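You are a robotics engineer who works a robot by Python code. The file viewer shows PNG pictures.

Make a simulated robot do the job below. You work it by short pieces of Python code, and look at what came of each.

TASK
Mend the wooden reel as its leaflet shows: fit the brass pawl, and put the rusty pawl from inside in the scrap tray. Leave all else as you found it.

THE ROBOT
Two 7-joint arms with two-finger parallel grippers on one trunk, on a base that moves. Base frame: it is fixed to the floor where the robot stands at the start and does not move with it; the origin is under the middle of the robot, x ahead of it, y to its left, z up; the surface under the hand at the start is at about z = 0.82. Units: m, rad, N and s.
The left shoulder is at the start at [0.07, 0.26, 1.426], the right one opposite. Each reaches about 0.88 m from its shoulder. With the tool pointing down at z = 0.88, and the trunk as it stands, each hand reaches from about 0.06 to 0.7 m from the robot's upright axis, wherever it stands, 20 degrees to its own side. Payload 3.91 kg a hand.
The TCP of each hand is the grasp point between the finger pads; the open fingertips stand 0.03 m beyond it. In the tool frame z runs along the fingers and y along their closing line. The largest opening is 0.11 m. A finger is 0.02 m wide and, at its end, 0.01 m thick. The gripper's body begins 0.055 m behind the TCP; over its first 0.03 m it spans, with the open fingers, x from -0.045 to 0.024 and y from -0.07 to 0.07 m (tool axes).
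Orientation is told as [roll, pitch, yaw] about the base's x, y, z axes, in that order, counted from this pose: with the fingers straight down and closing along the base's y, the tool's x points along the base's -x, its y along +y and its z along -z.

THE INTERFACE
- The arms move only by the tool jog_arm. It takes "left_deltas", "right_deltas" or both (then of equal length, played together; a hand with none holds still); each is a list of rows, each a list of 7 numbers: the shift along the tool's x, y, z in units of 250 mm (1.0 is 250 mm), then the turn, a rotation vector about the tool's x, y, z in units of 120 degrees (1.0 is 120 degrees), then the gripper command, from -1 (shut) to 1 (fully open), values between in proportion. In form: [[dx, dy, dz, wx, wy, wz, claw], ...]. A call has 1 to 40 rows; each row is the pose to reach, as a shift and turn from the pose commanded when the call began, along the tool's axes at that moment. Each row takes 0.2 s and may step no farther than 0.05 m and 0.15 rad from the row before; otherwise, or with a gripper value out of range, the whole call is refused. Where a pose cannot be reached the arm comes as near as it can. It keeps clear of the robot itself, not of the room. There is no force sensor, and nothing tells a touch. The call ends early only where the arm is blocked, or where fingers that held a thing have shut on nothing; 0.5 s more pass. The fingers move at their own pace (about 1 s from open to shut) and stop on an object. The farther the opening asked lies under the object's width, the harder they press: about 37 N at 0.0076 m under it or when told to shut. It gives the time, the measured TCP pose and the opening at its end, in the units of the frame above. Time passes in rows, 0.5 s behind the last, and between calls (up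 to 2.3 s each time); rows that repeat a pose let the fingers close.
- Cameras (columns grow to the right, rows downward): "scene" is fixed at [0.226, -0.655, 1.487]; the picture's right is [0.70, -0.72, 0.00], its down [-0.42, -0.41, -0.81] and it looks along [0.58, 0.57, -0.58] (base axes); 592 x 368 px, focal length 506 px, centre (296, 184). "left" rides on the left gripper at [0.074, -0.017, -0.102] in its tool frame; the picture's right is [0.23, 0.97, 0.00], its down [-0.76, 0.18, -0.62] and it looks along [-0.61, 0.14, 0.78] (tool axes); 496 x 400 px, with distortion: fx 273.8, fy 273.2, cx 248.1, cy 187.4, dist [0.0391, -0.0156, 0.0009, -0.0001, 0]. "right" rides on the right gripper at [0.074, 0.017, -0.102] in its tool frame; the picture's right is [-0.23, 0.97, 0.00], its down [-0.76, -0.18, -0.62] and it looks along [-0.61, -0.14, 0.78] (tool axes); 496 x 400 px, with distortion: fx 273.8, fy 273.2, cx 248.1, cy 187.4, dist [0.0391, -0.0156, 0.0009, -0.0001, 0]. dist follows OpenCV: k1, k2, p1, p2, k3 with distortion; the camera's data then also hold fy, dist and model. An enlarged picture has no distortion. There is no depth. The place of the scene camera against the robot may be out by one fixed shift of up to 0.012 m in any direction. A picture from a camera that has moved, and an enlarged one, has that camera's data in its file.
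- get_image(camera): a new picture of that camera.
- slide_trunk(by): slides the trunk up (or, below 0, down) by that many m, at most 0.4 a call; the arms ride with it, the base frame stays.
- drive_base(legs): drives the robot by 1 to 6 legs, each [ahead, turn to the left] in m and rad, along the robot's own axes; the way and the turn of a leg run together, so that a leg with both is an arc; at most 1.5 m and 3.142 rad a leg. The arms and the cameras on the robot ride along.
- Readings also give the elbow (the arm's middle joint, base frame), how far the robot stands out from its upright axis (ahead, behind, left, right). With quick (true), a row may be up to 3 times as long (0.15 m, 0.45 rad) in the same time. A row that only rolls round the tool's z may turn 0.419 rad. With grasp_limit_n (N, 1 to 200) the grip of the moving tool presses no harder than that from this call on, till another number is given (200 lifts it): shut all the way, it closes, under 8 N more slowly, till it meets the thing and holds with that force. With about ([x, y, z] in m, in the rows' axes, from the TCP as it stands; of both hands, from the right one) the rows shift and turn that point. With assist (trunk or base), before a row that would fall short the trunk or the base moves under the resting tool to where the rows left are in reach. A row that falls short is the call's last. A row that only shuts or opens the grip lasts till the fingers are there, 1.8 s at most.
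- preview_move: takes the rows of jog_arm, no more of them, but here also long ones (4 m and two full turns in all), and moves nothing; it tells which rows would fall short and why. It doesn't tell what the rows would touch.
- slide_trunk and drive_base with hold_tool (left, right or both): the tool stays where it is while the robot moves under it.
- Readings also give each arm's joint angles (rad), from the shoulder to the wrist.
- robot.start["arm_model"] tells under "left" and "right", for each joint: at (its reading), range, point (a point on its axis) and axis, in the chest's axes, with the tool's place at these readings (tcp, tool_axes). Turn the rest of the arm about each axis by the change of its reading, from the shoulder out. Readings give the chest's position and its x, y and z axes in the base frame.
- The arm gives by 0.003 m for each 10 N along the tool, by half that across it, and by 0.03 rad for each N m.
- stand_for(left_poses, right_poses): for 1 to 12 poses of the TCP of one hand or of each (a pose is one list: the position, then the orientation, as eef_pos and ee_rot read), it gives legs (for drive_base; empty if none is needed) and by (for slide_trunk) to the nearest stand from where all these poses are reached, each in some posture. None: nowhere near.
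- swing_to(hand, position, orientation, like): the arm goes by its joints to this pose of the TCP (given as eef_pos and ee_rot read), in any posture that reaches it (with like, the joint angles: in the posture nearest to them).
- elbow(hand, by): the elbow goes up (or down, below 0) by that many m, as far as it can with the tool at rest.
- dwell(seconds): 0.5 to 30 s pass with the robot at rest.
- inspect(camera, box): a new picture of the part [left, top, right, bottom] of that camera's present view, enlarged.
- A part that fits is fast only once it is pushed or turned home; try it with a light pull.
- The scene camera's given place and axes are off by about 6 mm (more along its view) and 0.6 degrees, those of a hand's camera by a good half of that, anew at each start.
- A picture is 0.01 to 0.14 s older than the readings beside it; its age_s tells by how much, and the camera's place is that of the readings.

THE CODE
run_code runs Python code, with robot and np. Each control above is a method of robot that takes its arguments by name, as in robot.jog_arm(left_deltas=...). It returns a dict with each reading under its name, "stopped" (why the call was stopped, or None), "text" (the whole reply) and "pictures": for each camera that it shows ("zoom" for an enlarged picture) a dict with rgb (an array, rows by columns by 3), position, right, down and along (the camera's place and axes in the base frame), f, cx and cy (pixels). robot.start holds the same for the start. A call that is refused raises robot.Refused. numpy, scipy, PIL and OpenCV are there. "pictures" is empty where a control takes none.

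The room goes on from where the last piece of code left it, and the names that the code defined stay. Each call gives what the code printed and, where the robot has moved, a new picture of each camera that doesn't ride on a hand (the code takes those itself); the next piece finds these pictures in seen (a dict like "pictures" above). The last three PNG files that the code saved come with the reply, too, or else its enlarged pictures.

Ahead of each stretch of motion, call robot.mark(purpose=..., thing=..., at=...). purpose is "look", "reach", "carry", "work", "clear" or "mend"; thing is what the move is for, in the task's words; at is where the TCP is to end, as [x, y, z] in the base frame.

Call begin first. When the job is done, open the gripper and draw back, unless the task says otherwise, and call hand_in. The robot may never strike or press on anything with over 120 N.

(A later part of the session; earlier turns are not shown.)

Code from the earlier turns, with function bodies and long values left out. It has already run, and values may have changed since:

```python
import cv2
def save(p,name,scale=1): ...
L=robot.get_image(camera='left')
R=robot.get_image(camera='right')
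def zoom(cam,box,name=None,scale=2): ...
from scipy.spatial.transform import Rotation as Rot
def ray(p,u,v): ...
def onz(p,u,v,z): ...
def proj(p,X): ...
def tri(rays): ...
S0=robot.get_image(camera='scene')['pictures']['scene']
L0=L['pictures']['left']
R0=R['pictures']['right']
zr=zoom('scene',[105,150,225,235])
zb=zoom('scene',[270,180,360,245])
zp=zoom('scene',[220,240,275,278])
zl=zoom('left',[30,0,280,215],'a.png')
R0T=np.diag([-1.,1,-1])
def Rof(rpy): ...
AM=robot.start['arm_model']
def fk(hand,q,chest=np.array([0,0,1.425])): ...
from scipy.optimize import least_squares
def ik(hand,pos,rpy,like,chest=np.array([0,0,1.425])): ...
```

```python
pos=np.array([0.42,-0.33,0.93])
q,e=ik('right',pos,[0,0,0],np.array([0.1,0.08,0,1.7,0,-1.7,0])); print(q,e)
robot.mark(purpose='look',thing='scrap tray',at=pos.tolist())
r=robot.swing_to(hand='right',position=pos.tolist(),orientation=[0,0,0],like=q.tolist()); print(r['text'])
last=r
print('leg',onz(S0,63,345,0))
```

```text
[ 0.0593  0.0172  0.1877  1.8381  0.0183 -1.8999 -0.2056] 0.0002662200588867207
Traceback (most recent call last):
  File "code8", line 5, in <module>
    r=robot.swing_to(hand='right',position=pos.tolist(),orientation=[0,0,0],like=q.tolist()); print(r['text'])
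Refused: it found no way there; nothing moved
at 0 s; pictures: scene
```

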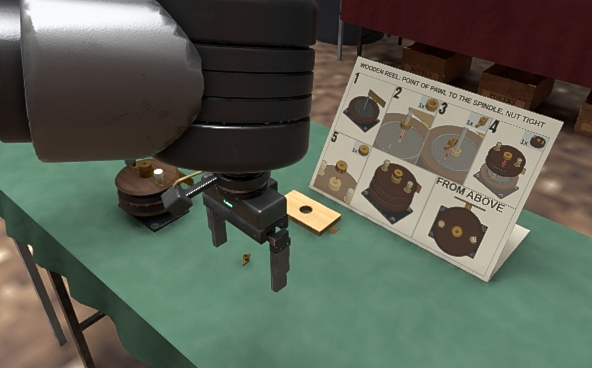

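```python
q0=np.array(AM['right']['at'])
def pathchk(hand,q0,q1,chest=np.array([0,0,1.425])):
    P=np.array([fk(hand,q0+(q1-q0)*t,chest)[0] for t in np.linspace(0,1,21)])
    d=(P[-1]-P[0]);d/=np.linalg.norm(d)
    return np.linalg.norm(np.cross(P-P[0],d),axis=1).max(), min(P[0,2],P[-1,2])-P[:,2].min()
for pos in [(0.42,-0.33,0.93),(0.5,-0.33,0.92),(0.55,-0.3,0.92),(0.42,-0.33,0.88),(0.35,-0.35,0.9),(0.3,-0.4,0.9),(0.45,-0.5,0.92)]:
  for like in [np.array([0.1,0.08,0,1.7,0,-1.7,0]),q0,np.array([0.3,0.6,-0.6,1.7,-0.7,-1.5,0.6])]:
    q,e=ik('right',np.array(pos),[0,0,0],like)
    p,Rm,pts=fk('right',q); print(pos,q.round(2),round(e,3),np.round(pathchk('right',q0,q),3),pts[3].round(2),proj(S0,pts[[3,5]]).round(0).tolist())
```

```text
(0.42, -0.33, 0.93) [ 0.06  0.02  0.19  1.84  0.02 -1.9  -0.21] 0.0 [0.174 0.   ] [ 0.12 -0.27  1.05] [[-128.0, 481.0], [200.0, 267.0]]
(0.42, -0.33, 0.93) [ 1.19  0.81 -1.87  1.78 -1.05 -0.37  2.48] 0.0 [0.01 0.  ] [ 0.33 -0.51  1.31] [[234.0, 271.0], [200.0, 267.0]]
(0.42, -0.33, 0.93) [ 0.09 -0.08  0.36  1.83 -0.32 -1.91 -0.05] 0.001 [0.18 0.  ] [ 0.13 -0.24  1.05] [[-123.0, 444.0], [200.0, 267.0]]
(0.5, -0.33, 0.92) [ 0.26  0.04  0.16  1.55 -0.02 -1.81 -0.15] 0.0 [0.142 0.   ] [ 0.2  -0.28  1.07] [[-36.0, 413.0], [259.0, 237.0]]
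(0.5, -0.33, 0.92) [ 1.22  0.67 -1.87  1.44 -1.03 -0.21  2.32] 0.0 [0.004 0.   ] [ 0.36 -0.47  1.31] [[234.0, 207.0], [259.0, 237.0]]
(0.5, -0.33, 0.92) [ 0.29 -0.02  0.35  1.52 -0.5  -1.82  0.16] 0.001 [0.133 0.   ] [ 0.21 -0.26  1.07] [[-32.0, 391.0], [259.0, 237.0]]
(0.55, -0.3, 0.92) [ 0.39  0.03  0.08  1.36 -0.02 -1.75 -0.07] 0.0 [0.224 0.   ] [ 0.24 -0.27  1.09] [[7.0, 364.0], [273.0, 205.0]]
(0.55, -0.3, 0.92) [ 1.25  0.52 -1.87  1.22 -1.04 -0.11  2.28] 0.0 [0.004 0.   ] [ 0.39 -0.42  1.31] [[220.0, 156.0], [273.0, 205.0]]
(0.55, -0.3, 0.92) [ 0.42  0.    0.25  1.32 -0.57 -1.75  0.33] 0.001 [0.208 0.   ] [ 0.25 -0.27  1.09] [[14.0, 352.0], [273.0, 205.0]]
(0.42, -0.33, 0.88) [ 0.04  0.    0.21  1.7  -0.02 -1.74 -0.18] 0.0 [0.19 0.  ] [ 0.12 -0.27  1.05] [[-138.0, 484.0], [205.0, 300.0]]
(0.42, -0.33, 0.88) [ 1.1   0.76 -1.9   1.64 -0.93 -0.37  2.38] 0.0 [0.012 0.   ] [ 0.33 -0.5   1.28] [[220.0, 295.0], [205.0, 300.0]]
(0.42, -0.33, 0.88) [ 0.08 -0.06  0.4   1.68 -0.53 -1.75  0.12] 0.001 [0.184 0.   ] [ 0.13 -0.25  1.05] [[-127.0, 453.0], [205.0, 300.0]]
(0.35, -0.35, 0.9) [-0.11 -0.03  0.3   1.93  0.02 -1.81 -0.32] 0.0 [0.211 0.   ] [ 0.06 -0.26  1.05] [[-234.0, 535.0], [157.0, 338.0]]
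(0.35, -0.35, 0.9) [ 1.08  0.91 -1.92  1.89 -0.92 -0.5   2.44] 0.001 [0.021 0.   ] [ 0.29 -0.54  1.3 ] [[208.0, 379.0], [157.0, 338.0]]
(0.35, -0.35, 0.9) [-0.07 -0.13  0.48  1.93 -0.33 -1.82 -0.17] 0.002 [0.217 0.   ] [ 0.07 -0.23  1.05] [[-215.0, 488.0], [157.0, 338.0]]
(0.3, -0.4, 0.9) [-0.17 -0.08  0.51  1.99  0.06 -1.81 -0.57] 0.001 [0.201 0.   ] [ 0.03 -0.25  1.05] [[-277.0, 546.0], [138.0, 409.0]]
(0.3, -0.4, 0.9) [ 1.04  1.08 -1.97  1.97 -0.8  -0.54  2.29] 0.001 [0.032 0.   ] [ 0.24 -0.58  1.31] [[146.0, 544.0], [139.0, 409.0]]
(0.3, -0.4, 0.9) [-0.1  -0.17  0.69  1.99 -0.27 -1.81 -0.44] 0.002 [0.206 0.   ] [ 0.06 -0.22  1.05] [[-243.0, 493.0], [138.0, 409.0]]
(0.45, -0.5, 0.92) [ 0.26  0.15  0.58  1.49 -0.1  -1.79 -0.5 ] 0.001 [0.201 0.   ] [ 0.19 -0.33  1.07] [[-23.0, 458.0], [349.0, 356.0]]
(0.45, -0.5, 0.92) [ 1.22  1.   -1.93  1.41 -0.89 -0.09  1.99] 0.0 [0.016 0.   ] [ 0.28 -0.56  1.34] [[214.0, 367.0], [349.0, 356.0]]
(0.45, -0.5, 0.92) [ 0.32  0.12  0.78  1.45 -0.65 -1.81 -0.13] 0.001 [0.198 0.   ] [ 0.21 -0.33  1.08] [[-5.0, 432.0], [349.0, 356.0]]
at 0 s; pictures: none, as the robot has not moved
```

```python
from scipy.spatial.transform import Slerp
cmd={'left':dict(p=np.array([0.599,0.2051,0.977]),R=Rof([0,0,0]),w=0.11),'right':dict(p=np.array([0.5435,-0.2627,1.024]),R=Rof([0,0,0]),w=0.11)}
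log=[]
def claw(w): return float(np.clip(w/0.11*2-1,-1,1))
def rows_of(hand,poses):
    c=cmd[hand]
    return [list(map(float,np.r_[c['R'].T@(p-c['p'])/0.25,Rot.from_matrix(c['R'].T@Rm).as_rotvec()/np.radians(120),claw(w)])) for p,Rm,w in poses]
def plan(hand,wps,v=0.04,wv=0.13,ease=True,blend=0.0):
    # wps: list of (pos, yaw or R or None, width or None); one flowing path
    c=cmd[hand]; P=[c['p']];Rs=[c['R']];W=[c['w']]
    for p,o,w in wps:
        P.append(np.array(p,float)); Rs.append(Rs[-1] if o is None else (Rof([0,0,o]) if np.isscalar(o) else o)); W.append(W[-1] if w is None else w)
    P=np.array(P);W=np.array(W)
    seg=[max(np.linalg.norm(P[i+1]-P[i])/v,Rot.from_matrix(Rs[i].T@Rs[i+1]).magnitude()/wv,1e-3) for i in range(len(P)-1)]
    s=np.r_[0,np.cumsum(seg)]
    n=int(np.ceil(s[-1]+(1 if ease else 0)-1e-9)); st=np.ones(n)
    if ease and n>=2: st[0]=st[-1]=0.5
    t=np.minimum(np.cumsum(st)/st.sum()*s[-1],s[-1])
    sl=Slerp(s,Rot.from_matrix(np.array(Rs)))
    def at(x): return np.array([np.interp(x,s,P[:,k]) for k in range(3)])
    out=[]
    for x in t:
        b=min(blend,x,s[-1]-x)
        p=np.mean([at(x+d) for d in np.linspace(-b,b,9)],axis=0)
        out.append((p,sl([x]).as_matrix()[0],float(np.interp(x,s,W))))
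    return out
def report(r,hand):
    c=cmd[hand]; p=np.array(r[hand+'_eef_pos']); Rm=Rof(r[hand+'_ee_rot'])
    print('t',r['time'],hand,'pos',p,'rot',r[hand+'_ee_rot'],'w',r[hand+'_width'],'err mm',((p-c['p'])*1000).round(1),'rerr',Rot.from_matrix(Rm@c['R'].T).as_rotvec().round(3),'stopped',r['stopped'],'q',r[hand+'_joint angles'])
def run(hand,poses,rows=None,**kw):
    global last
    if rows is None: rows=rows_of(hand,poses)
    r=robot.jog_arm(**{hand+'_deltas':rows},**kw); last=r
    cmd[hand]=dict(p=poses[-1][0].copy(),R=poses[-1][1].copy(),w=poses[-1][2])
    log.append((hand,dict(cmd[hand]),{k:v for k,v in r.items() if k!='pictures'})); report(r,hand)
    if r['stopped']: print(r['text'])
    return r
def prev(hand,poses): 
    t=robot.preview_move(**{hand+'_deltas':rows_of(hand,poses)})['text']; print(t); return t
pos=[0.42,-0.40,0.95]
ps=plan('right',[(pos,None,None)]); prev('right',ps)
robot.mark(purpose='look',thing='scrap tray',at=pos)
r=run('right',ps); print(r['text'])
```

```text
every row is in reach
t 1.8 right pos [ 0.4213 -0.4007  0.9518] rot [0.001, -0.001, 0.002] w 0.1099 err mm [ 1.3 -0.7  1.8] rerr [ 0.001 -0.001  0.002] stopped None q [1.227, 0.972, -1.855, 1.763, -1.04, -0.291, 2.311]
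time: 1.8
left_eef_pos: [0.5997, 0.2055, 0.9767]
left_ee_rot: [0.0, 0.002, -0.001]
left_width: 0.1101
left_joint angles: [0.548, -0.061, -0.056, 1.271, -0.093, -1.822, 0.169]
left_elbow: [0.2934, 0.2347, 1.1186]
right_eef_pos: [0.4213, -0.4007, 0.9518]
right_ee_rot: [0.001, -0.001, 0.002]
right_width: 0.1099
right_joint angles: [1.227, 0.972, -1.855, 1.763, -1.04, -0.291, 2.311]
right_elbow: [0.2896, -0.5536, 1.3381]
right joints allow a turn about the tool's z of: [0.698, -5.411]
trunk travel left (down, up): [-0.936, 0.004]
robot x, y, heading: [-0.0009, 0.0054, 0.002]
stands out: [0.644, 0.284, 0.323, 0.632]
chest position: [0.001, 0.0006, 1.4253]
chest axes: [[1.0, 0.0001, -0.0003], [-0.0001, 1.0, -0.0001], [0.0003, 0.0001, 1.0]]
at 2 s; pictures: scene
```

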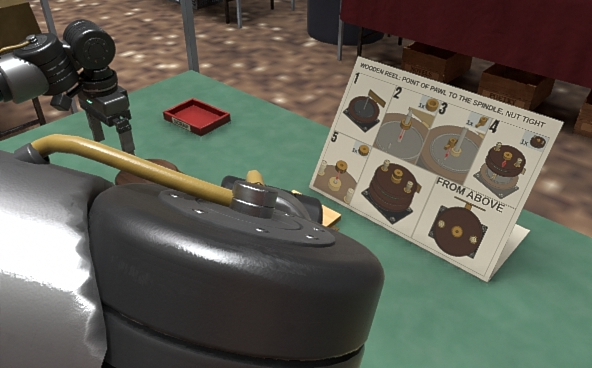

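```python
S1=seen['scene']
zt=zoom('scene',[150,88,245,147],'a.png')
zoom('scene',[0,0,180,185],'b.png')
for uv in [(164,119),(201,135),(230,120)]: print(uv,onz(S1,*uv,.82))
print('leg',onz(S0,63,345,0))
```

```text
(164, 119) [0.8537 0.4649 0.82  ]
(201, 135) [0.8718 0.322  0.82  ]
(230, 120) [0.9767 0.3308 0.82  ]
leg [ 0.447   0.6974 -0.    ]
at 2 s; pictures: a.png, b.png
```

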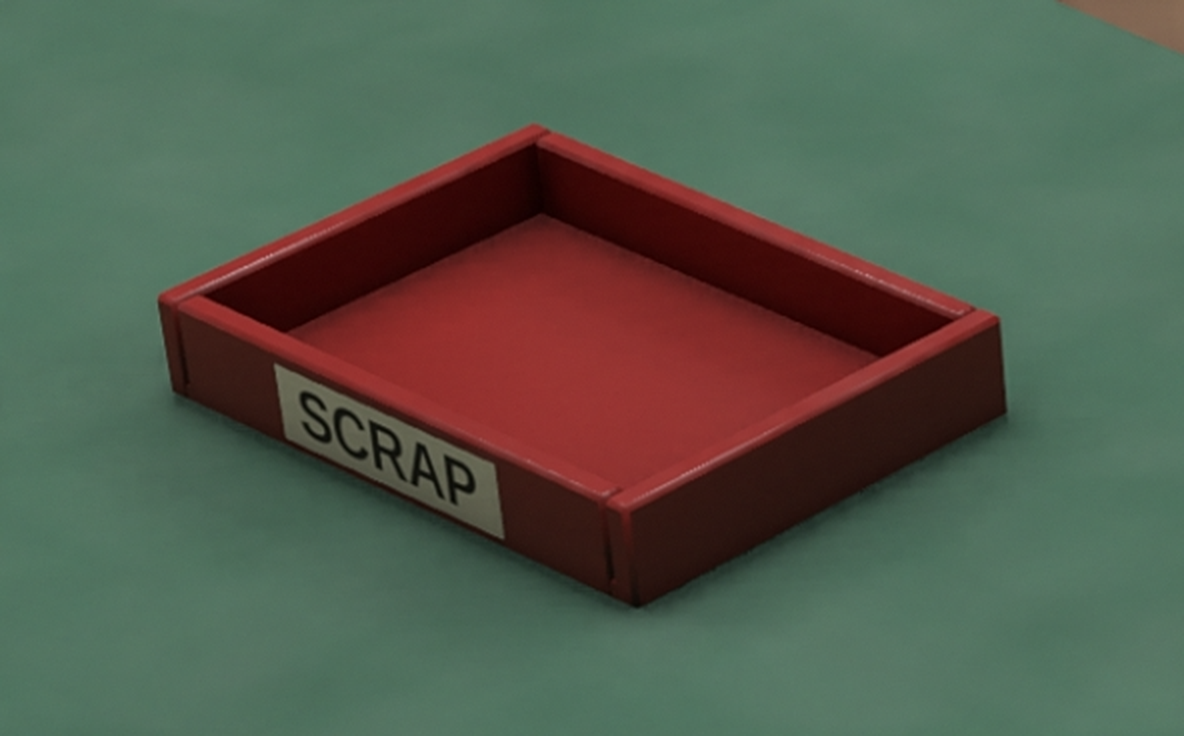

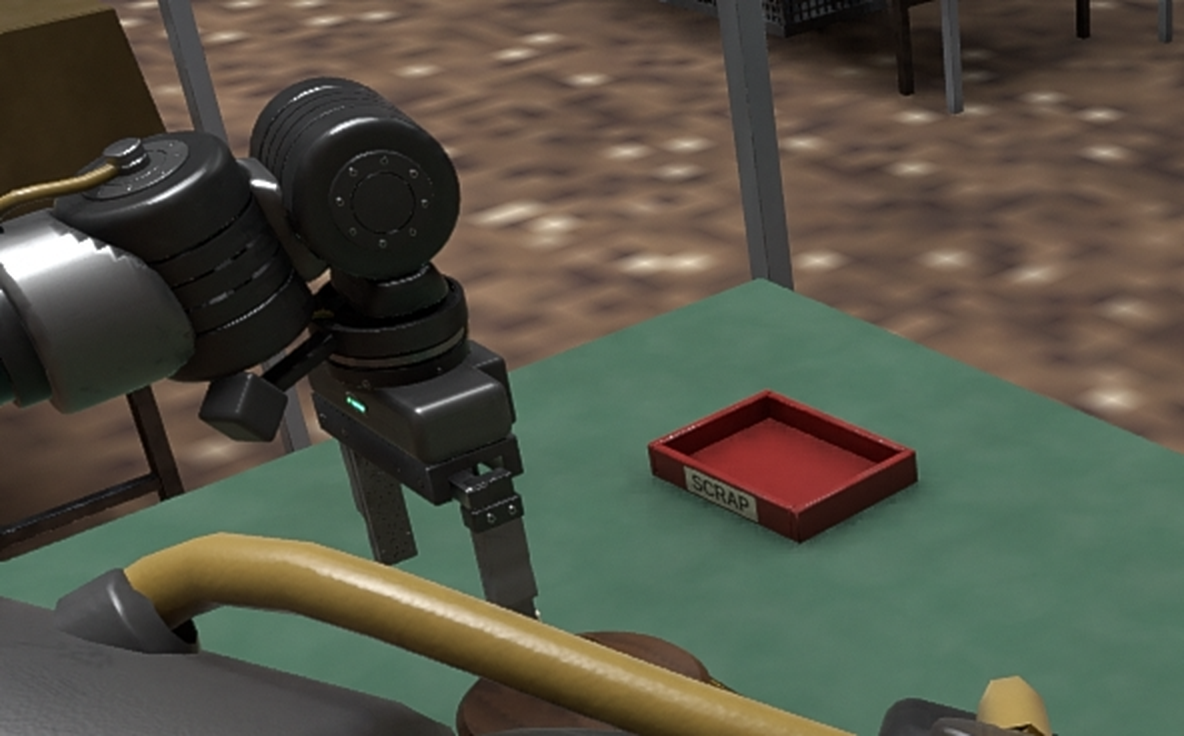

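```python
print('fk right',fk('right',last['right_joint angles'],np.array([0,0,1.4255]))[0])
tc=[onz(zt,173/2,391/2,.82),onz(zt,637/2,606/2,.82),onz(zt,1006/2,412/2,.82)]; print(tc,(tc[0]+tc[2])/2)
a=onz(zl,272/2,80/2,.82); b=onz(zl,850/2,193/2,.82); print(a,b,np.linalg.norm(a-b))
d=(b-a)/np.linalg.norm(b-a); C=(a+b)/2+0.043*np.array([d[1],-d[0],0]); print('C',C)
for z in [0.9,0.905,0.91,0.915]:
    k1=onz(zl,210/2,459/2,z);k2=onz(zl,711/2,536/2,z); print(z,(k1+k2)/2,np.linalg.norm(k1-k2))
for z in [0.925,0.93,0.935,0.94]:
    k1=onz(zl,129/2,532/2,z);k2=onz(zl,696/2,616/2,z); print(z,(k1+k2)/2,np.linalg.norm(k1-k2), onz(zl,437/2,580/2,z))
ql=np.array(AM['left']['at']); qr=np.array(last['right_joint angles'])
for dx,dz in [(0.15,0),(0.15,-0.08),(0.19,-0.04),(0.2,0)]:
    ch=np.array([dx,0,1.4255+dz]); print(ch)
    for nm,h,p,o,lk in [('nut','left',(0.62,0.143,0.955),(0,0,0),ql),('tray','left',(0.895,0.39,0.855),(0,-0.7,0.2),ql),('pawl','left',(0.647,-0.115,0.853),(0,0,0),ql),('spool','right',(0.62,0.143,0.94),(0,0,0),qr)]:
        q,e=ik(h,np.array(p),o,lk,ch); print('  ',nm,q.round(2),round(e,3))
```

```text
fk right [ 0.4205 -0.4014  0.9516]
[array([0.8523, 0.4635, 0.82  ]), array([0.867 , 0.3151, 0.82  ]), array([0.9743, 0.3248, 0.82  ])] [0.9133 0.3941 0.82  ]
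[0.5872 0.0746 0.82  ] [0.5806 0.2048 0.82  ] 0.13034551809716513
C [0.6269 0.1419 0.82  ]
0.9 [0.6345 0.1391 0.9   ] 0.09637522416848404
0.905 [0.6315 0.1404 0.905 ] 0.09368918113145829
0.91 [0.6284 0.1417 0.91  ] 0.09100313809443253
0.915 [0.6254 0.1431 0.915 ] 0.08831709505740677
0.925 [0.6368 0.1379 0.925 ] 0.09854382281661295 [0.6372 0.1406 0.925 ]
0.93 [0.6332 0.1395 0.93  ] 0.09535263684457236 [0.6336 0.1422 0.93  ]
0.935 [0.6296 0.1411 0.935 ] 0.09216145087253179 [0.6299 0.1437 0.935 ]
0.94 [0.626  0.1427 0.94  ] 0.08897026490049126 [0.6263 0.1452 0.94  ]
[0.15   0.     1.4255]
   nut [ 0.22 -0.08 -0.24  1.7  -0.08 -1.93  0.33] 0.0
   tray [ 0.83  0.14  0.08  0.18 -0.   -0.32  0.05] 1.635
   pawl [ 0.67 -0.4  -0.68  0.5  -0.44 -1.21  1.18] 0.885
   spool [ 0.82 -0.4  -0.83  0.64 -1.23 -1.18  2.06] 1.287
[0.15   0.     1.3455]
   nut [ 0.25 -0.07 -0.28  1.84 -0.   -2.01  0.29] 4.003
   tray [ 0.67  0.16  0.04  0.76 -0.05 -0.74  0.15] 0.001
   pawl [ 0.59 -0.4  -0.53  0.86 -0.52 -1.56  1.17] 0.018
   spool [ 1.24 -0.4  -1.56  0.83 -1.45 -0.32  2.78] 0.761
[0.19   0.     1.3855]
   nut [ 0.14 -0.04 -0.31  1.91 -0.   -2.01  0.31] 1.933
   tray [ 0.54  0.16  0.06  0.86 -0.05 -0.71  0.15] 0.001
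   pawl [ 0.42 -0.4  -0.7   0.96  0.17 -1.53  0.62] 0.001
   spool [ 1.1  -0.4  -1.5   0.86 -1.46 -0.49  2.79] 0.202
[0.2    0.     1.4255]
   nut [ 0.1  -0.06 -0.27  1.86 -0.09 -1.97  0.36] 0.0
   tray [ 0.56  0.16  0.04  0.69 -0.04 -0.56  0.15] 0.002
   pawl [ 0.42 -0.4  -0.69  0.83  0.06 -1.4   0.72] 0.001
   spool [ 0.94 -0.4  -1.34  0.76 -1.42 -0.73  2.6 ] 0.272
at 2 s; pictures: none, as the robot has not moved
```

```python
def ikm(hand,pos,rpy,like,chest,hd=0):
    Rz=Rot.from_euler('z',-hd).as_matrix(); pos=Rz@(np.array(pos)-chest); Rt=Rz@Rof(rpy)
    rg=np.array(AM[hand]['range'])
    def f(q):
        p,Rm,_=fk(hand,q,np.zeros(3)); m=np.minimum(q-rg[:,0],rg[:,1]-q)
        return np.r_[(p-pos)*300,Rot.from_matrix(Rm.T@Rt).as_rotvec()*100,np.exp(-m*4)]
    s=least_squares(f,np.clip(like,rg[:,0]+1e-3,rg[:,1]-1e-3),bounds=(rg[:,0],rg[:,1]),max_nfev=150)
    return s.x,np.linalg.norm(s.fun[:6]),np.minimum(s.x-rg[:,0],rg[:,1]-s.x).min()
lk=np.array([0.4,-0.2,-0.6,1.2,-0.3,-1.5,0.8])
for dx,dz,hd in [(0.17,-0.05,0.04),(0.2,0,0.04),(0.2,-0.03,0.04),(0.23,0,0.04)]:
    ch=np.array([dx,dx*hd/2,1.4255+dz]); print(ch)
    for nm,h,p,o in [('nut','left',(0.626,0.143,0.955),(0,0,0)),('tray','left',(0.895,0.39,0.855),(0,-0.6,0.2)),('pawl','left',(0.657,-0.115,0.853),(0,0,0)),('spool','right',(0.626,0.143,0.94),(0,0,1.57)),('spoolup','right',(0.626,0.143,1.02),(0,0,1.57))]:
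        q,e,m=ikm(h,p,o,lk,ch,hd); print('  ',nm,q.round(2),round(e,3),round(m,2))
```

```text
[0.17   0.0034 1.3755]
   nut [ 0.24 -0.08 -0.33  1.79  0.   -2.01  0.3 ] 5.95 0.0
   tray [ 0.76  0.23 -0.34  0.57 -0.24 -0.67  0.58] 0.003 0.53
   pawl [ 0.66 -0.4  -0.67  0.68 -0.73 -1.36  1.43] 2.814 0.0
   spool [ 0.48 -0.39 -0.79  1.21  0.34 -1.83 -1.  ] 0.034 0.01
   spoolup [ 0.54 -0.4  -0.79  1.36  0.3  -2.01 -0.95] 3.753 0.0
[0.2    0.004  1.4255]
   nut [ 0.16 -0.02 -0.43  1.8   0.13 -1.96  0.27] 0.038 0.05
   tray [ 0.7   0.22 -0.32  0.51 -0.18 -0.56  0.53] 0.006 0.48
   pawl [ 0.59 -0.4  -0.77  0.63 -0.53 -1.26  1.31] 1.781 0.0
   spool [ 0.38 -0.37 -0.77  1.2   0.1  -1.73 -0.79] 0.028 0.03
   spoolup [ 0.47 -0.36 -0.89  1.38  0.41 -1.97 -0.97] 0.042 0.04
[0.2    0.004  1.3955]
   nut [ 0.16 -0.06 -0.36  1.86  0.   -2.01  0.32] 3.346 0.0
   tray [ 0.77  0.39 -0.82  0.71 -0.39 -0.57  1.15] 0.001 0.67
   pawl [ 0.59 -0.4  -0.72  0.72 -0.65 -1.37  1.4 ] 0.273 0.0
   spool [ 0.41 -0.36 -0.85  1.27  0.35 -1.82 -0.96] 0.028 0.04
   spoolup [ 0.44 -0.4  -0.76  1.43  0.09 -2.01 -0.77] 2.58 0.0
[0.23   0.0046 1.4255]
   nut [ 0.09  0.   -0.45  1.89  0.11 -1.98  0.31] 0.045 0.03
   tray [ 0.73  0.44 -1.    0.77 -0.35 -0.52  1.31] 0.002 0.74
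   pawl [ 0.52 -0.38 -0.8   0.74 -0.59 -1.32  1.4 ] 0.042 0.02
   spool [ 0.33 -0.34 -0.88  1.29  0.26 -1.77 -0.86] 0.023 0.06
   spoolup [ 0.41 -0.34 -0.93  1.48  0.34 -2.01 -0.87] 0.053 0.0
at 2 s; pictures: none, as the robot has not moved
```

```python
Ln=[0.626,0.143,0.955,0,0,0];Lp=[0.60,0.143,0.89,0,0,0];Lt=[0.895,0.39,0.855,0,-0.6,0.2];Lb=[0.657,-0.115,0.853,0,0,0];Rs_=[0.626,0.143,0.94,0,0,1.57];Ru=[0.626,0.143,1.02,0,0,1.57];Rr=[0.833,-0.1,0.9,0,0,1.57]
print('B',robot.stand_for(left_poses=[Ln,Lp,Lt,Lb],right_poses=[Rs_,Ru,Ru,Ru])['text'])
print('G',robot.stand_for(left_poses=[Ln,Lp,Lt,Lt],right_poses=[Rs_,Ru,Rr,Lb])['text'])
print('left only',robot.stand_for(left_poses=[Ln,Lp,Lt,Lb])['text'])
seeds=[np.array([0.4,-0.2,-0.6,1.2,-0.3,-1.5,0.8]),np.array([1.4,0.2,-2.0,1.4,-1.1,0,1.0]),np.array([0.5,0.2,-1.0,1.5,0.8,-1.7,0])]
for dx,dz,hd in [(0.2,0,0.0),(0.23,0,0.0),(0.26,0,0.0),(0.2,-0.1,0.0)]:
    ch=np.array([dx,dx*hd/2,1.4255+dz]); print(ch)
    for nm,h,ps_ in [('nut','left',Ln),('pawl','left',Lb),('spool','right',Rs_),('spoolup','right',Ru),('rest','right',Rr)]:
        for s in seeds[:2]:
            q,e,m=ikm(h,ps_[:3],ps_[3:],s,ch,hd)
            if e<0.3: print('  ',nm,q.round(2),round(e,3),round(m,2))
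```

```text
B legs: [[0.0, 0.644], [0.375, 0.0], [0.0, -1.168]]
by: -0.4
G legs: [[0.0, 0.197], [0.3824, 0.0], [0.0, -0.197]]
by: 0.0
left only legs: [[0.0, -0.197], [0.3824, 0.0], [0.0, 0.197]]
by: 0.0
[0.2    0.     1.4255]
   nut [ 0.13 -0.   -0.38  1.84  0.12 -1.97  0.27] 0.041 0.04
   nut [ 1.21  0.36 -1.8   1.75 -1.27 -0.39  2.94] 0.057 0.06
   pawl [ 0.59 -0.37 -0.75  0.65 -0.59 -1.28  1.37] 0.041 0.03
   pawl [ 0.59 -0.37 -0.75  0.65 -0.59 -1.28  1.37] 0.041 0.03
   spoolup [ 0.49 -0.4  -0.94  1.31  0.49 -1.95 -1.04] 0.057 0.0
   spoolup [ 1.31 -0.4  -1.75  1.07 -1.38 -0.17  1.47] 0.265 0.0
   rest [ 0.83 -0.13 -0.28  0.5  -0.47 -1.3  -0.83] 0.009 0.27
[0.23   0.     1.4255]
   nut [ 0.06  0.02 -0.4   1.93  0.11 -1.98  0.31] 0.047 0.02
   nut [ 1.1   0.39 -1.66  1.84 -1.42 -0.49  3.  ] 0.282 0.0
   pawl [ 0.53 -0.33 -0.79  0.79 -0.73 -1.32  1.54] 0.025 0.07
   pawl [ 0.53 -0.33 -0.79  0.79 -0.73 -1.32  1.54] 0.025 0.07
   spool [ 0.33 -0.38 -0.87  1.24  0.15 -1.74 -0.79] 0.032 0.02
   spool [ 1.05 -0.4  -1.65  0.92 -1.37 -0.46  1.29] 0.17 0.0
   spoolup [ 0.43 -0.38 -0.97  1.42  0.39 -1.98 -0.92] 0.049 0.02
   spoolup [ 1.34 -0.4  -1.82  1.21 -1.35 -0.15  1.62] 0.141 0.0
   rest [ 0.78 -0.07 -0.35  0.64 -0.87 -1.31 -0.42] 0.002 0.33
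   rest [ 1.22 -0.12 -2.13  0.53 -1.    0.23  0.81] 0.023 0.28
[0.26   0.     1.4255]
   nut [-0.    0.05 -0.44  2.01  0.1  -1.99  0.35] 0.052 0.01
   pawl [ 0.45 -0.31 -0.8   0.92 -0.77 -1.4   1.6 ] 0.018 0.09
   pawl [ 0.45 -0.31 -0.8   0.92 -0.77 -1.4   1.6 ] 0.018 0.09
   spool [ 0.29 -0.35 -0.97  1.32  0.26 -1.78 -0.82] 0.026 0.05
   spool [ 1.08 -0.4  -1.78  1.07 -1.34 -0.38  1.47] 0.097 0.0
   spoolup [ 0.34 -0.37 -0.94  1.51  0.14 -2.01 -0.72] 0.199 0.0
   spoolup [ 1.31 -0.4  -1.8   1.31 -1.39 -0.19  1.72] 0.179 0.0
   rest [ 0.65 -0.08 -0.25  0.86 -0.97 -1.46 -0.36] 0.004 0.33
   rest [ 1.23  0.   -2.01  0.83 -1.02  0.03  0.91] 0.004 0.41
[0.2    0.     1.3255]
   pawl [ 0.43 -0.38 -0.71  1.17  0.1  -1.74  0.7 ] 0.029 0.02
   pawl [ 1.15 -0.36 -1.7   0.83 -1.32 -0.3   2.75] 0.048 0.04
   spool [ 0.51 -0.4  -0.95  1.35  0.49 -2.   -1.03] 0.067 0.0
   spool [ 1.39 -0.4  -1.79  1.13 -1.36 -0.09  1.54] 0.205 0.0
   spoolup [ 1.67 -0.4  -1.87  1.31 -1.27  0.17  1.73] 0.086 0.0
   rest [ 0.87 -0.14 -0.04  0.73 -1.09 -1.64 -0.35] 0.014 0.26
   rest [ 1.44 -0.06 -2.14  0.73 -1.08  0.3   0.91] 0.01 0.34
at 2 s; pictures: scene
```

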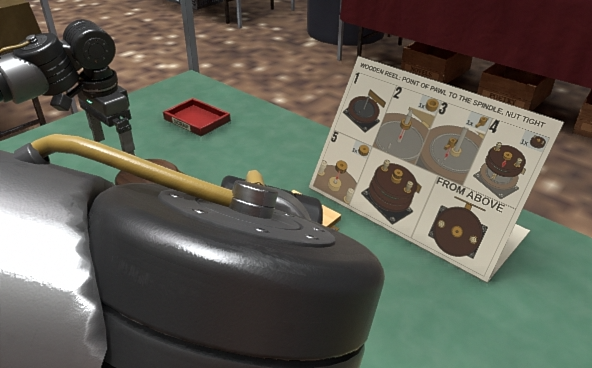

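```python
def pic(cam,name=None,scale=2):
    p=robot.get_image(camera=cam)['pictures'][cam]
    if name: save(p,name,scale)
    return p
R1=pic('right','a.png')
for X in [(0.5,-0.3,0),(0.5,0,0),(0.5,0.3,0),(0.6,-0.3,0),(0.6,0,0),(0.6,0.3,0),(0.55,0,0.25)]: print(X,proj(R1,X)*2)
z=zoom('right',[120,0,400,130]); save((255*(z['rgb']/255.)**0.55).astype(np.uint8),'b.png',2)
save((255*(S0['rgb'][200:,:220]/255.)**0.55).astype(np.uint8),'c.png',4)
```

```text
(0.5, -0.3, 0) [566.7775  36.6585]
(0.5, 0, 0) [759.3262 -16.3297]
(0.5, 0.3, 0) [972.9843 -73.8377]
(0.6, -0.3, 0) [575.0497 102.3107]
(0.6, 0, 0) [754.9447  56.0939]
(0.6, 0.3, 0) [954.6645   5.1052]
(0.55, 0, 0.25) [830.6261  45.3096]
at 2 s; pictures: a.png, b.png, c.png
```

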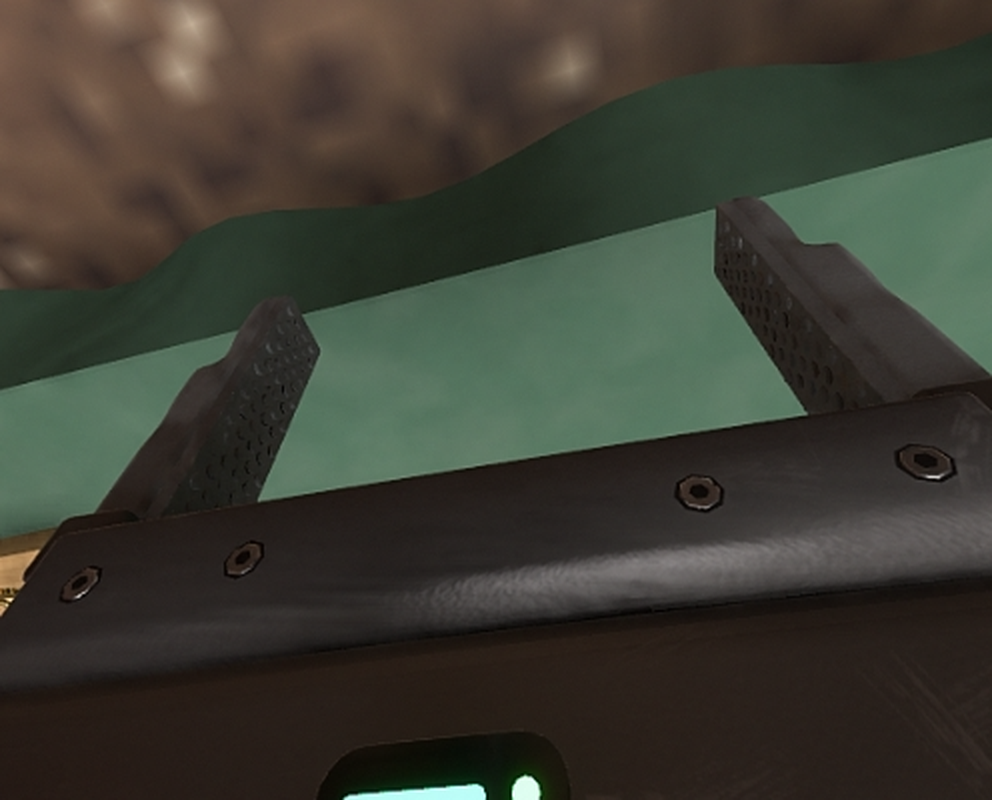

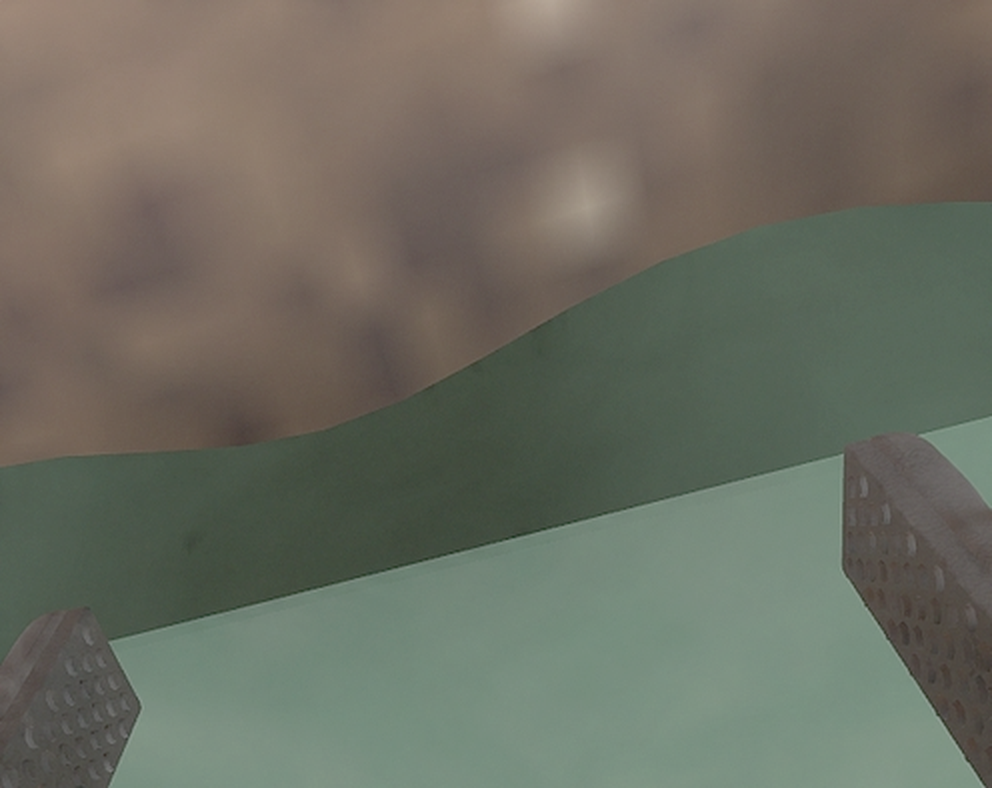

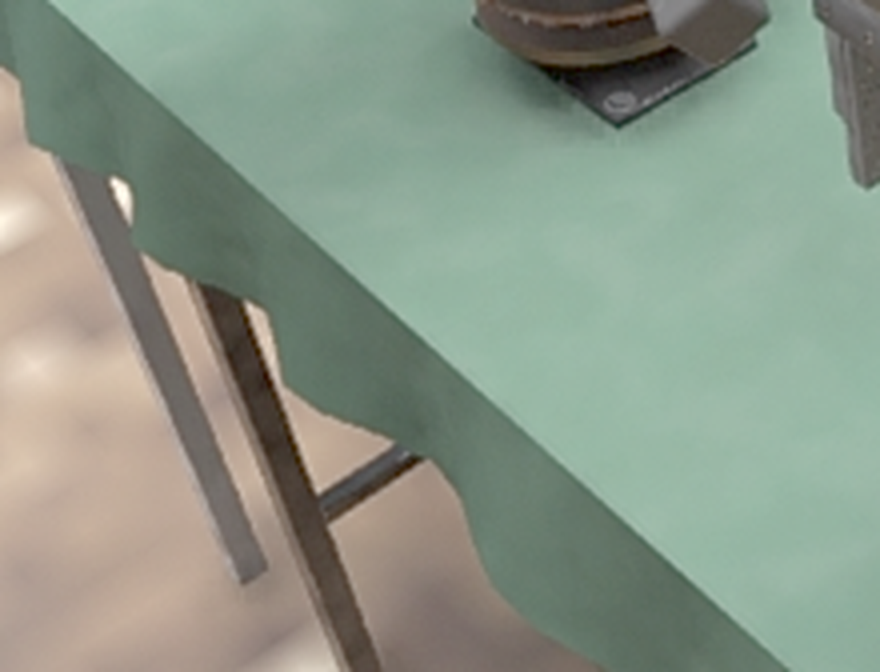

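```python
views=[]
def snap(tag,boxes=(),cam='left'):
    r=robot.get_image(camera=cam)
    v=dict(tag=tag,full=r['pictures'][cam],z=[zoom(cam,list(map(int,b))) for b in boxes],cmd=dict(cmd[cam]),rd={k:x for k,x in last.items() if k!='pictures'})
    views.append(v); return v
v0=snap('start',[[30,0,280,215]])
ps=plan('left',[((0.606,0.188,0.988),-0.5,0.092),((0.622,0.148,0.99),-1.55,0.06)],wv=0.145)
t=prev('left',ps)
if 'every row' in t:
    robot.mark(purpose='reach',thing='nut of the reel',at=[0.626,0.143,0.959])
    r=run('left',ps); print(r['text'])
    v1=snap('y-1.55',[[100,10,400,250]]); save(v1['full'],'a.png',2); save(v1['z'][0],'b.png',2)
```

```text
every row is in reach
t 6.2 left pos [0.6223 0.1477 0.99  ] rot [0.0, 0.003, -1.554] w 0.0591 err mm [ 0.3 -0.3  0. ] rerr [ 0.003  0.    -0.004] stopped None q [0.819, -0.094, 0.086, 0.798, -1.257, -1.707, -0.288]
time: 6.2
left_eef_pos: [0.6223, 0.1477, 0.99]
left_ee_rot: [0.0, 0.003, -1.554]
left_width: 0.0591
left_joint angles: [0.819, -0.094, 0.086, 0.798, -1.257, -1.707, -0.288]
left_elbow: [0.3651, 0.2264, 1.1898]
right_eef_pos: [0.4216, -0.4006, 0.9514]
right_ee_rot: [0.001, -0.001, 0.002]
right_width: 0.1099
right_joint angles: [1.227, 0.97, -1.855, 1.763, -1.042, -0.291, 2.313]
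right_elbow: [0.2923, -0.5553, 1.335]
left joints allow a turn about the tool's z of: [2.967, -5.76]
trunk travel left (down, up): [-0.936, 0.004]
robot x, y, heading: [-0.0009, 0.0054, 0.002]
stands out: [0.679, 0.284, 0.323, 0.633]
chest position: [0.0009, 0.0, 1.425]
chest axes: [[1.0, 0.0, -0.0002], [0.0, 1.0, 0.0003], [0.0002, -0.0003, 1.0]]
at 6 s; pictures: scene, a.png, b.png
```

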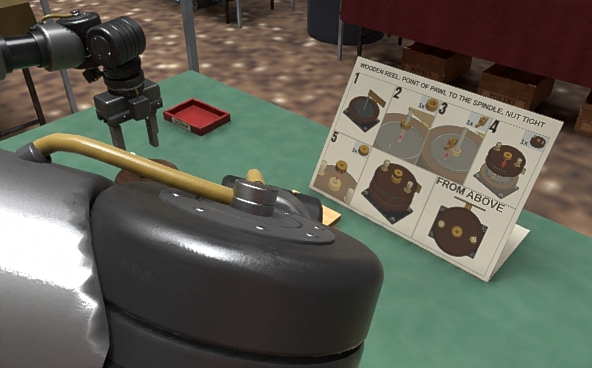

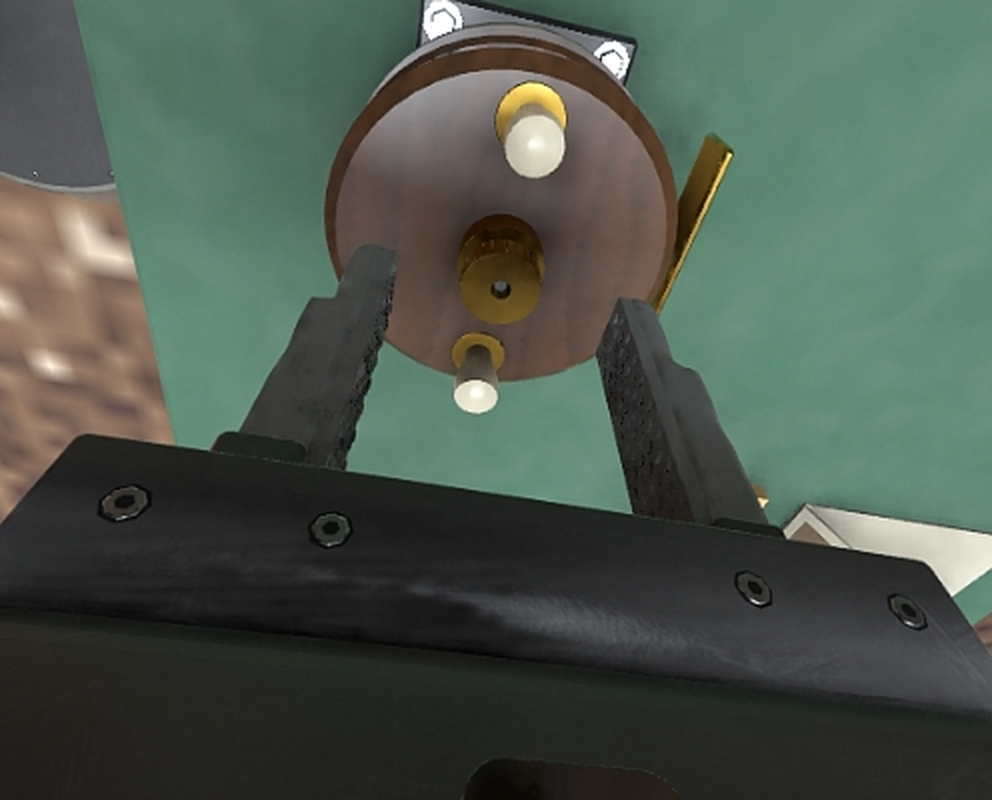

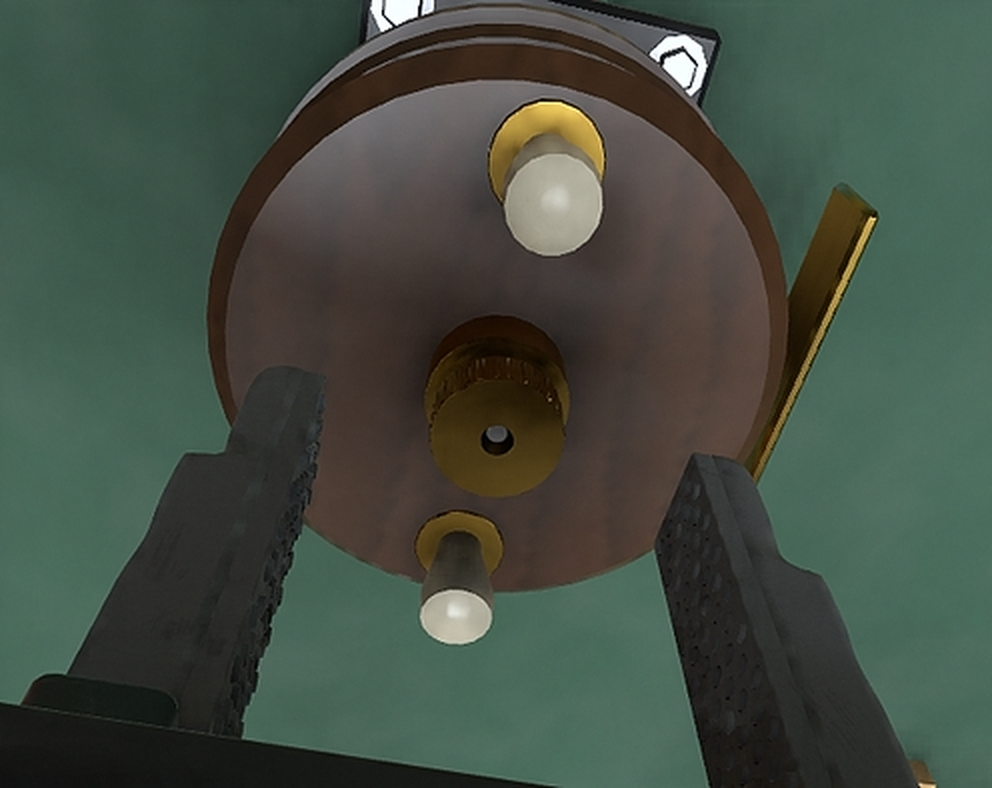

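```python
from scipy.ndimage import map_coordinates, gaussian_filter1d
def look(X,cam='left',mag=6,full=None):
    if full is None: full=pic(cam)
    H,W=full['rgb'].shape[:2]; u,v=proj(full,X); w,h=W/mag,H/mag
    l=np.clip(u-w/2,0,W-w);t=np.clip(v-h/2,0,H-h)
    return zoom(cam,[int(round(l)),int(round(t)),int(round(l+w)),int(round(t+h))])
def samp(p,X):
    uv=proj(p,X.reshape(-1,3)); im=p['rgb'].astype(float)
    return np.stack([map_coordinates(im[...,k],[uv[:,1],uv[:,0]],order=1) for k in range(3)],-1).reshape(X.shape)
def topview(p,X0,half=0.02,n=600,gamma=0.7):
    g=np.linspace(half,-half,n); xx,yy=np.meshgrid(g,g,indexing='ij')
    im=samp(p,np.stack([X0[0]+xx,X0[1]+yy,np.full_like(xx,X0[2])],-1))
    return (255*(im/255)**gamma).astype(np.uint8).copy()
def fitc(p,X0,r0,tol=0.0015,arc=None,it=3):
    c=np.array(X0,float);r=r0
    away=np.arctan2(*(c-p['position'])[1::-1])
    a=np.linspace(0,2*np.pi,120,endpoint=False) if arc is None else away+np.radians(np.linspace(arc[0],arc[1],90))
    rng=np.random.default_rng(0)
    for k in range(it):
        rr=np.linspace(max(r-tol,1e-4),r+tol,61)
        X=np.stack([c[0]+np.outer(np.cos(a),rr),c[1]+np.outer(np.sin(a),rr),np.full((len(a),61),c[2])],-1)
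        s=np.sqrt(samp(p,X)+5); g=np.linalg.norm(gaussian_filter1d(s,max(1.0,0.00008/(rr[1]-rr[0])),axis=1,order=1),axis=2)
        re=rr[g.argmax(1)]; E=np.c_[c[0]+re*np.cos(a),c[1]+re*np.sin(a)]
        best=None
        for _ in range(400):
            P=E[rng.choice(len(E),3,replace=False)]-c[:2]
            try: s_=np.linalg.solve(np.c_[2*P,np.ones(3)],(P**2).sum(1))
            except: continue
            cc=s_[:2]+c[:2]; r_=np.sqrt(max(s_[2]+s_[:2]@s_[:2],0))
            if abs(r_-r)>tol: continue
            inl=np.abs(np.linalg.norm(E-cc,axis=1)-r_)<0.00012
            if best is None or inl.sum()>best.sum(): best=inl
        P=E[best]-c[:2]; s_=np.linalg.lstsq(np.c_[2*P,np.ones(len(P))],(P**2).sum(1),rcond=None)[0]
        r=np.sqrt(s_[2]+s_[:2]@s_[:2]); c[:2]+=s_[:2]; tol=max(tol/2,0.0004)
    return c,r,best.mean()
def showfit(p,c,r,half=None,n=300):
    half=half or r*1.5; im=topview(p,c,half,n)
    for a in np.linspace(0,2*np.pi,24,endpoint=False): cv2.circle(im,(int(round((n-1)/2*(1+r/half*np.cos(a)))),int(round((n-1)/2*(1+r/half*np.sin(a))))),1,(255,0,255),-1)
    return im
z1=v1['z'][0]; z0=v0['z'][0]
F={}
for nm,a,b in [('kR',(129,532),(456,616)),('kL',(696,616),(553,204)),('wR',(210,459),(459,546)),('wL',(711,536),(547,160)),('nut',(437,580),(497,440))]:
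    X,e=tri([ray(z0,a[0]/2,a[1]/2),ray(z1,b[0]/2,b[1]/2)]); F[nm]=X; print(nm,X,e, onz(z0,a[0]/2,a[1]/2,X[2]),onz(z1,b[0]/2,b[1]/2,X[2]))
    v0.setdefault('g',{})[nm]=onz(z0,a[0]/2,a[1]/2,X[2]); v1.setdefault('g',{})[nm]=onz(z1,b[0]/2,b[1]/2,X[2])
RAD={'kR':0.0072,'kL':0.0072,'wR':0.0095,'wL':0.0095,'nut':0.0027}
def measure(v,names,guess=None,pics=None,tol=0.0015):
    ims=[]; v.setdefault('obs',{}); v.setdefault('pz',{})
    for nm in names:
        g=(guess or F)[nm]; p=pics or look(g,full=v['full']); c,r,q=fitc(p,g,RAD[nm],tol=tol); print(v['tag'],nm,c,round(r,5),round(q,2))
        v['obs'][nm]=(c,r,q); v['pz'][nm]=p; ims.append(showfit(p,c,r))
    return np.hstack(ims)
save(measure(v0,['kR','kL','wR','wL'],v0['g'],z0),'a.png')
save(measure(v1,['kR','kL','wR','wL','nut'],v1['g']),'b.png')
v1['fing']=[zoom('left',[150,110,233,177]),zoom('left',[270,130,353,197])]
v1['top']=zoom('left',[190,0,340,120])
save((255*(np.hstack([v1['fing'][0]['rgb'],v1['fing'][1]['rgb']])/255.)**0.6).astype(np.uint8),'c.png',2)
```

```text
kR [0.6273 0.0984 0.9429] [np.float64(0.0016851191910618067), np.float64(0.001685119191061966)] [0.6261 0.1003 0.9429] [0.6279 0.0963 0.9429]
kL [0.6227 0.1853 0.9436] [np.float64(0.002204380508785342), np.float64(0.0022043805087853456)] [0.6214 0.1872 0.9436] [0.6236 0.1832 0.9436]
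wR [0.6271 0.0988 0.918 ] [np.float64(0.0018205163159267649), np.float64(0.00182051631592676)] [0.626  0.1008 0.918 ] [0.6278 0.0967 0.918 ]
wL [0.6231 0.1853 0.9172] [np.float64(0.0021608829138886156), np.float64(0.0021608829138886274)] [0.6219 0.1873 0.9172] [0.624  0.1833 0.9172]
nut [0.6242 0.1445 0.9456] [np.float64(0.0026686756612769387), np.float64(0.002668675661276942)] [0.6224 0.147  0.9456] [0.6253 0.1416 0.9456]
start kR [0.6262 0.1009 0.9429] 0.00771 0.87
start kL [0.6216 0.1875 0.9436] 0.00771 0.91
start wR [0.6259 0.1011 0.918 ] 0.01041 0.55
start wL [0.6226 0.1876 0.9172] 0.01042 0.65
y-1.55 kR [0.6279 0.0958 0.9429] 0.0077 1.0
y-1.55 kL [0.6238 0.1829 0.9436] 0.00764 1.0
y-1.55 wR [0.6281 0.0957 0.918 ] 0.01028 0.79
y-1.55 wL [0.6241 0.1825 0.9172] 0.01029 0.79
y-1.55 nut [0.6253 0.1414 0.9456] 0.00304 0.92
at 6 s; pictures: a.png, b.png, c.png
```

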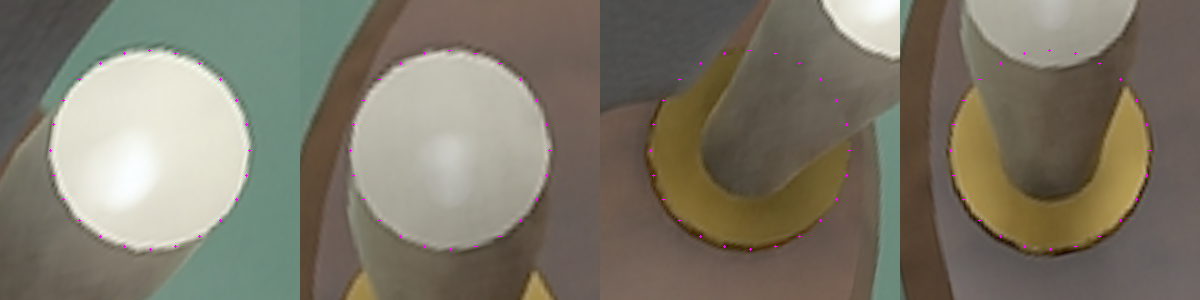

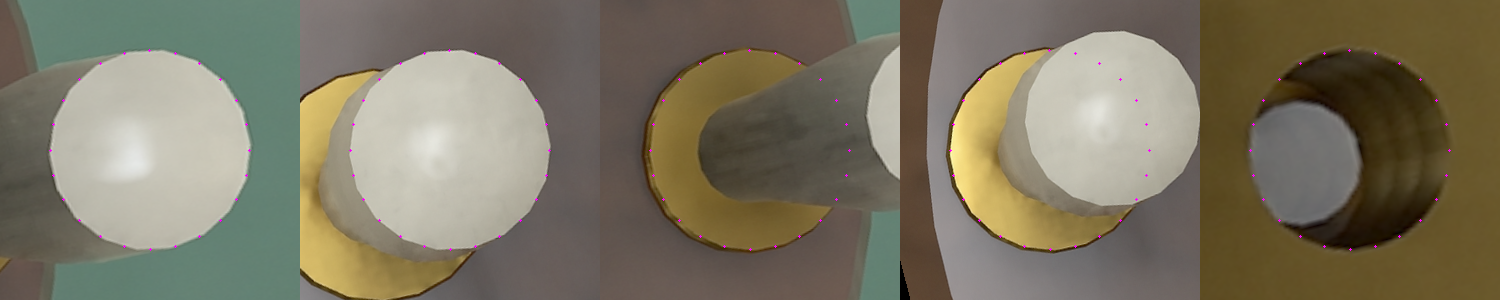

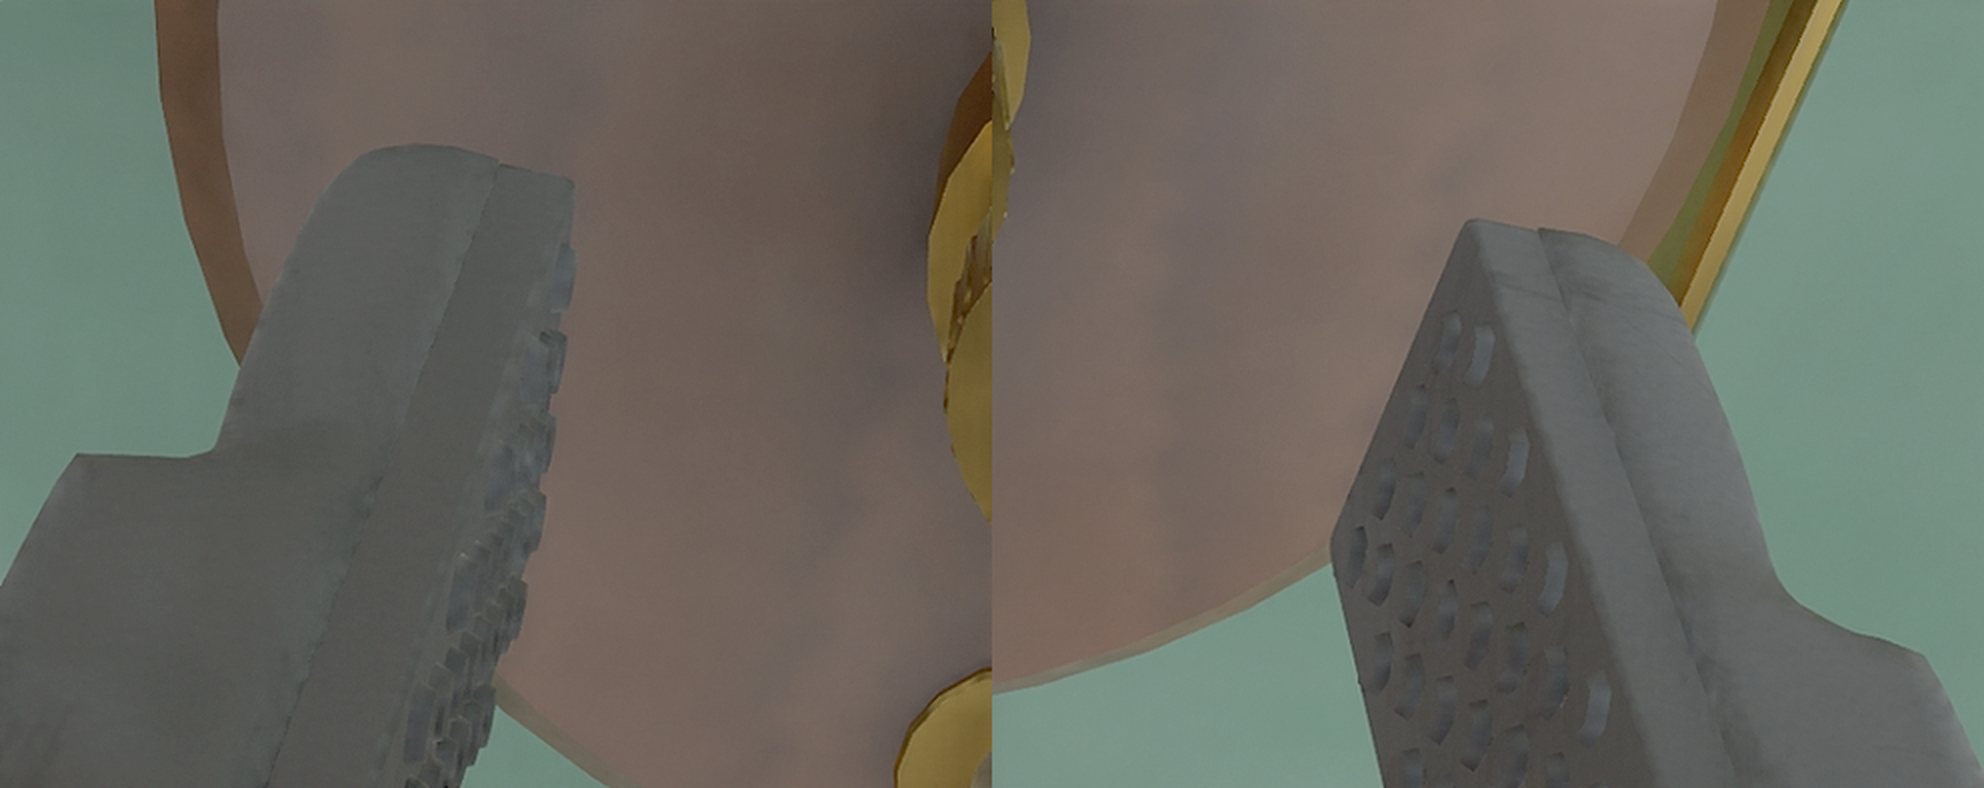

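```python
ps=plan('left',[((0.6235,0.145,0.988),-2.7,0.05),((0.625,0.142,0.985),-3.85,0.04)],wv=0.147)
t=prev('left',ps)
if 'every row' in t:
    r=run('left',ps); print([l for l in r['text'].split('\n') if 'allow' in l])
    v2=snap('y-3.85',[[100,10,400,250]]); save(v2['z'][0],'a.png',2)
    v2['fing']=[zoom('left',[200,110,310,198])]
    save((255*(v2['fing'][0]['rgb']/255.)**0.6).astype(np.uint8),'c.png',2)
    save(measure(v2,['kR','kL','wR','wL','nut'],tol=0.003),'b.png')
```

```text
every row is in reach
t 10.3 left pos [0.6252 0.1418 0.9842] rot [-0.001, -0.001, 2.435] w 0.0392 err mm [ 0.2 -0.2 -0.8] rerr [0.001 0.    0.002] stopped None q [0.887, -0.051, -0.086, 0.675, -1.319, -1.539, -2.435]
["left joints allow a turn about the tool's z of: [0.873, -6.283]"]
y-3.85 kR [0.6247 0.0945 0.9429] 0.00774 0.98
y-3.85 kL [0.6223 0.1862 0.9436] 0.00896 0.28
y-3.85 wR [0.6246 0.0944 0.918 ] 0.01032 0.76
y-3.85 wL [0.6217 0.1847 0.9172] 0.00712 0.34
y-3.85 nut [0.6244 0.1449 0.9456] 0.00463 0.32
at 10 s; pictures: scene, a.png, c.png, b.png
```

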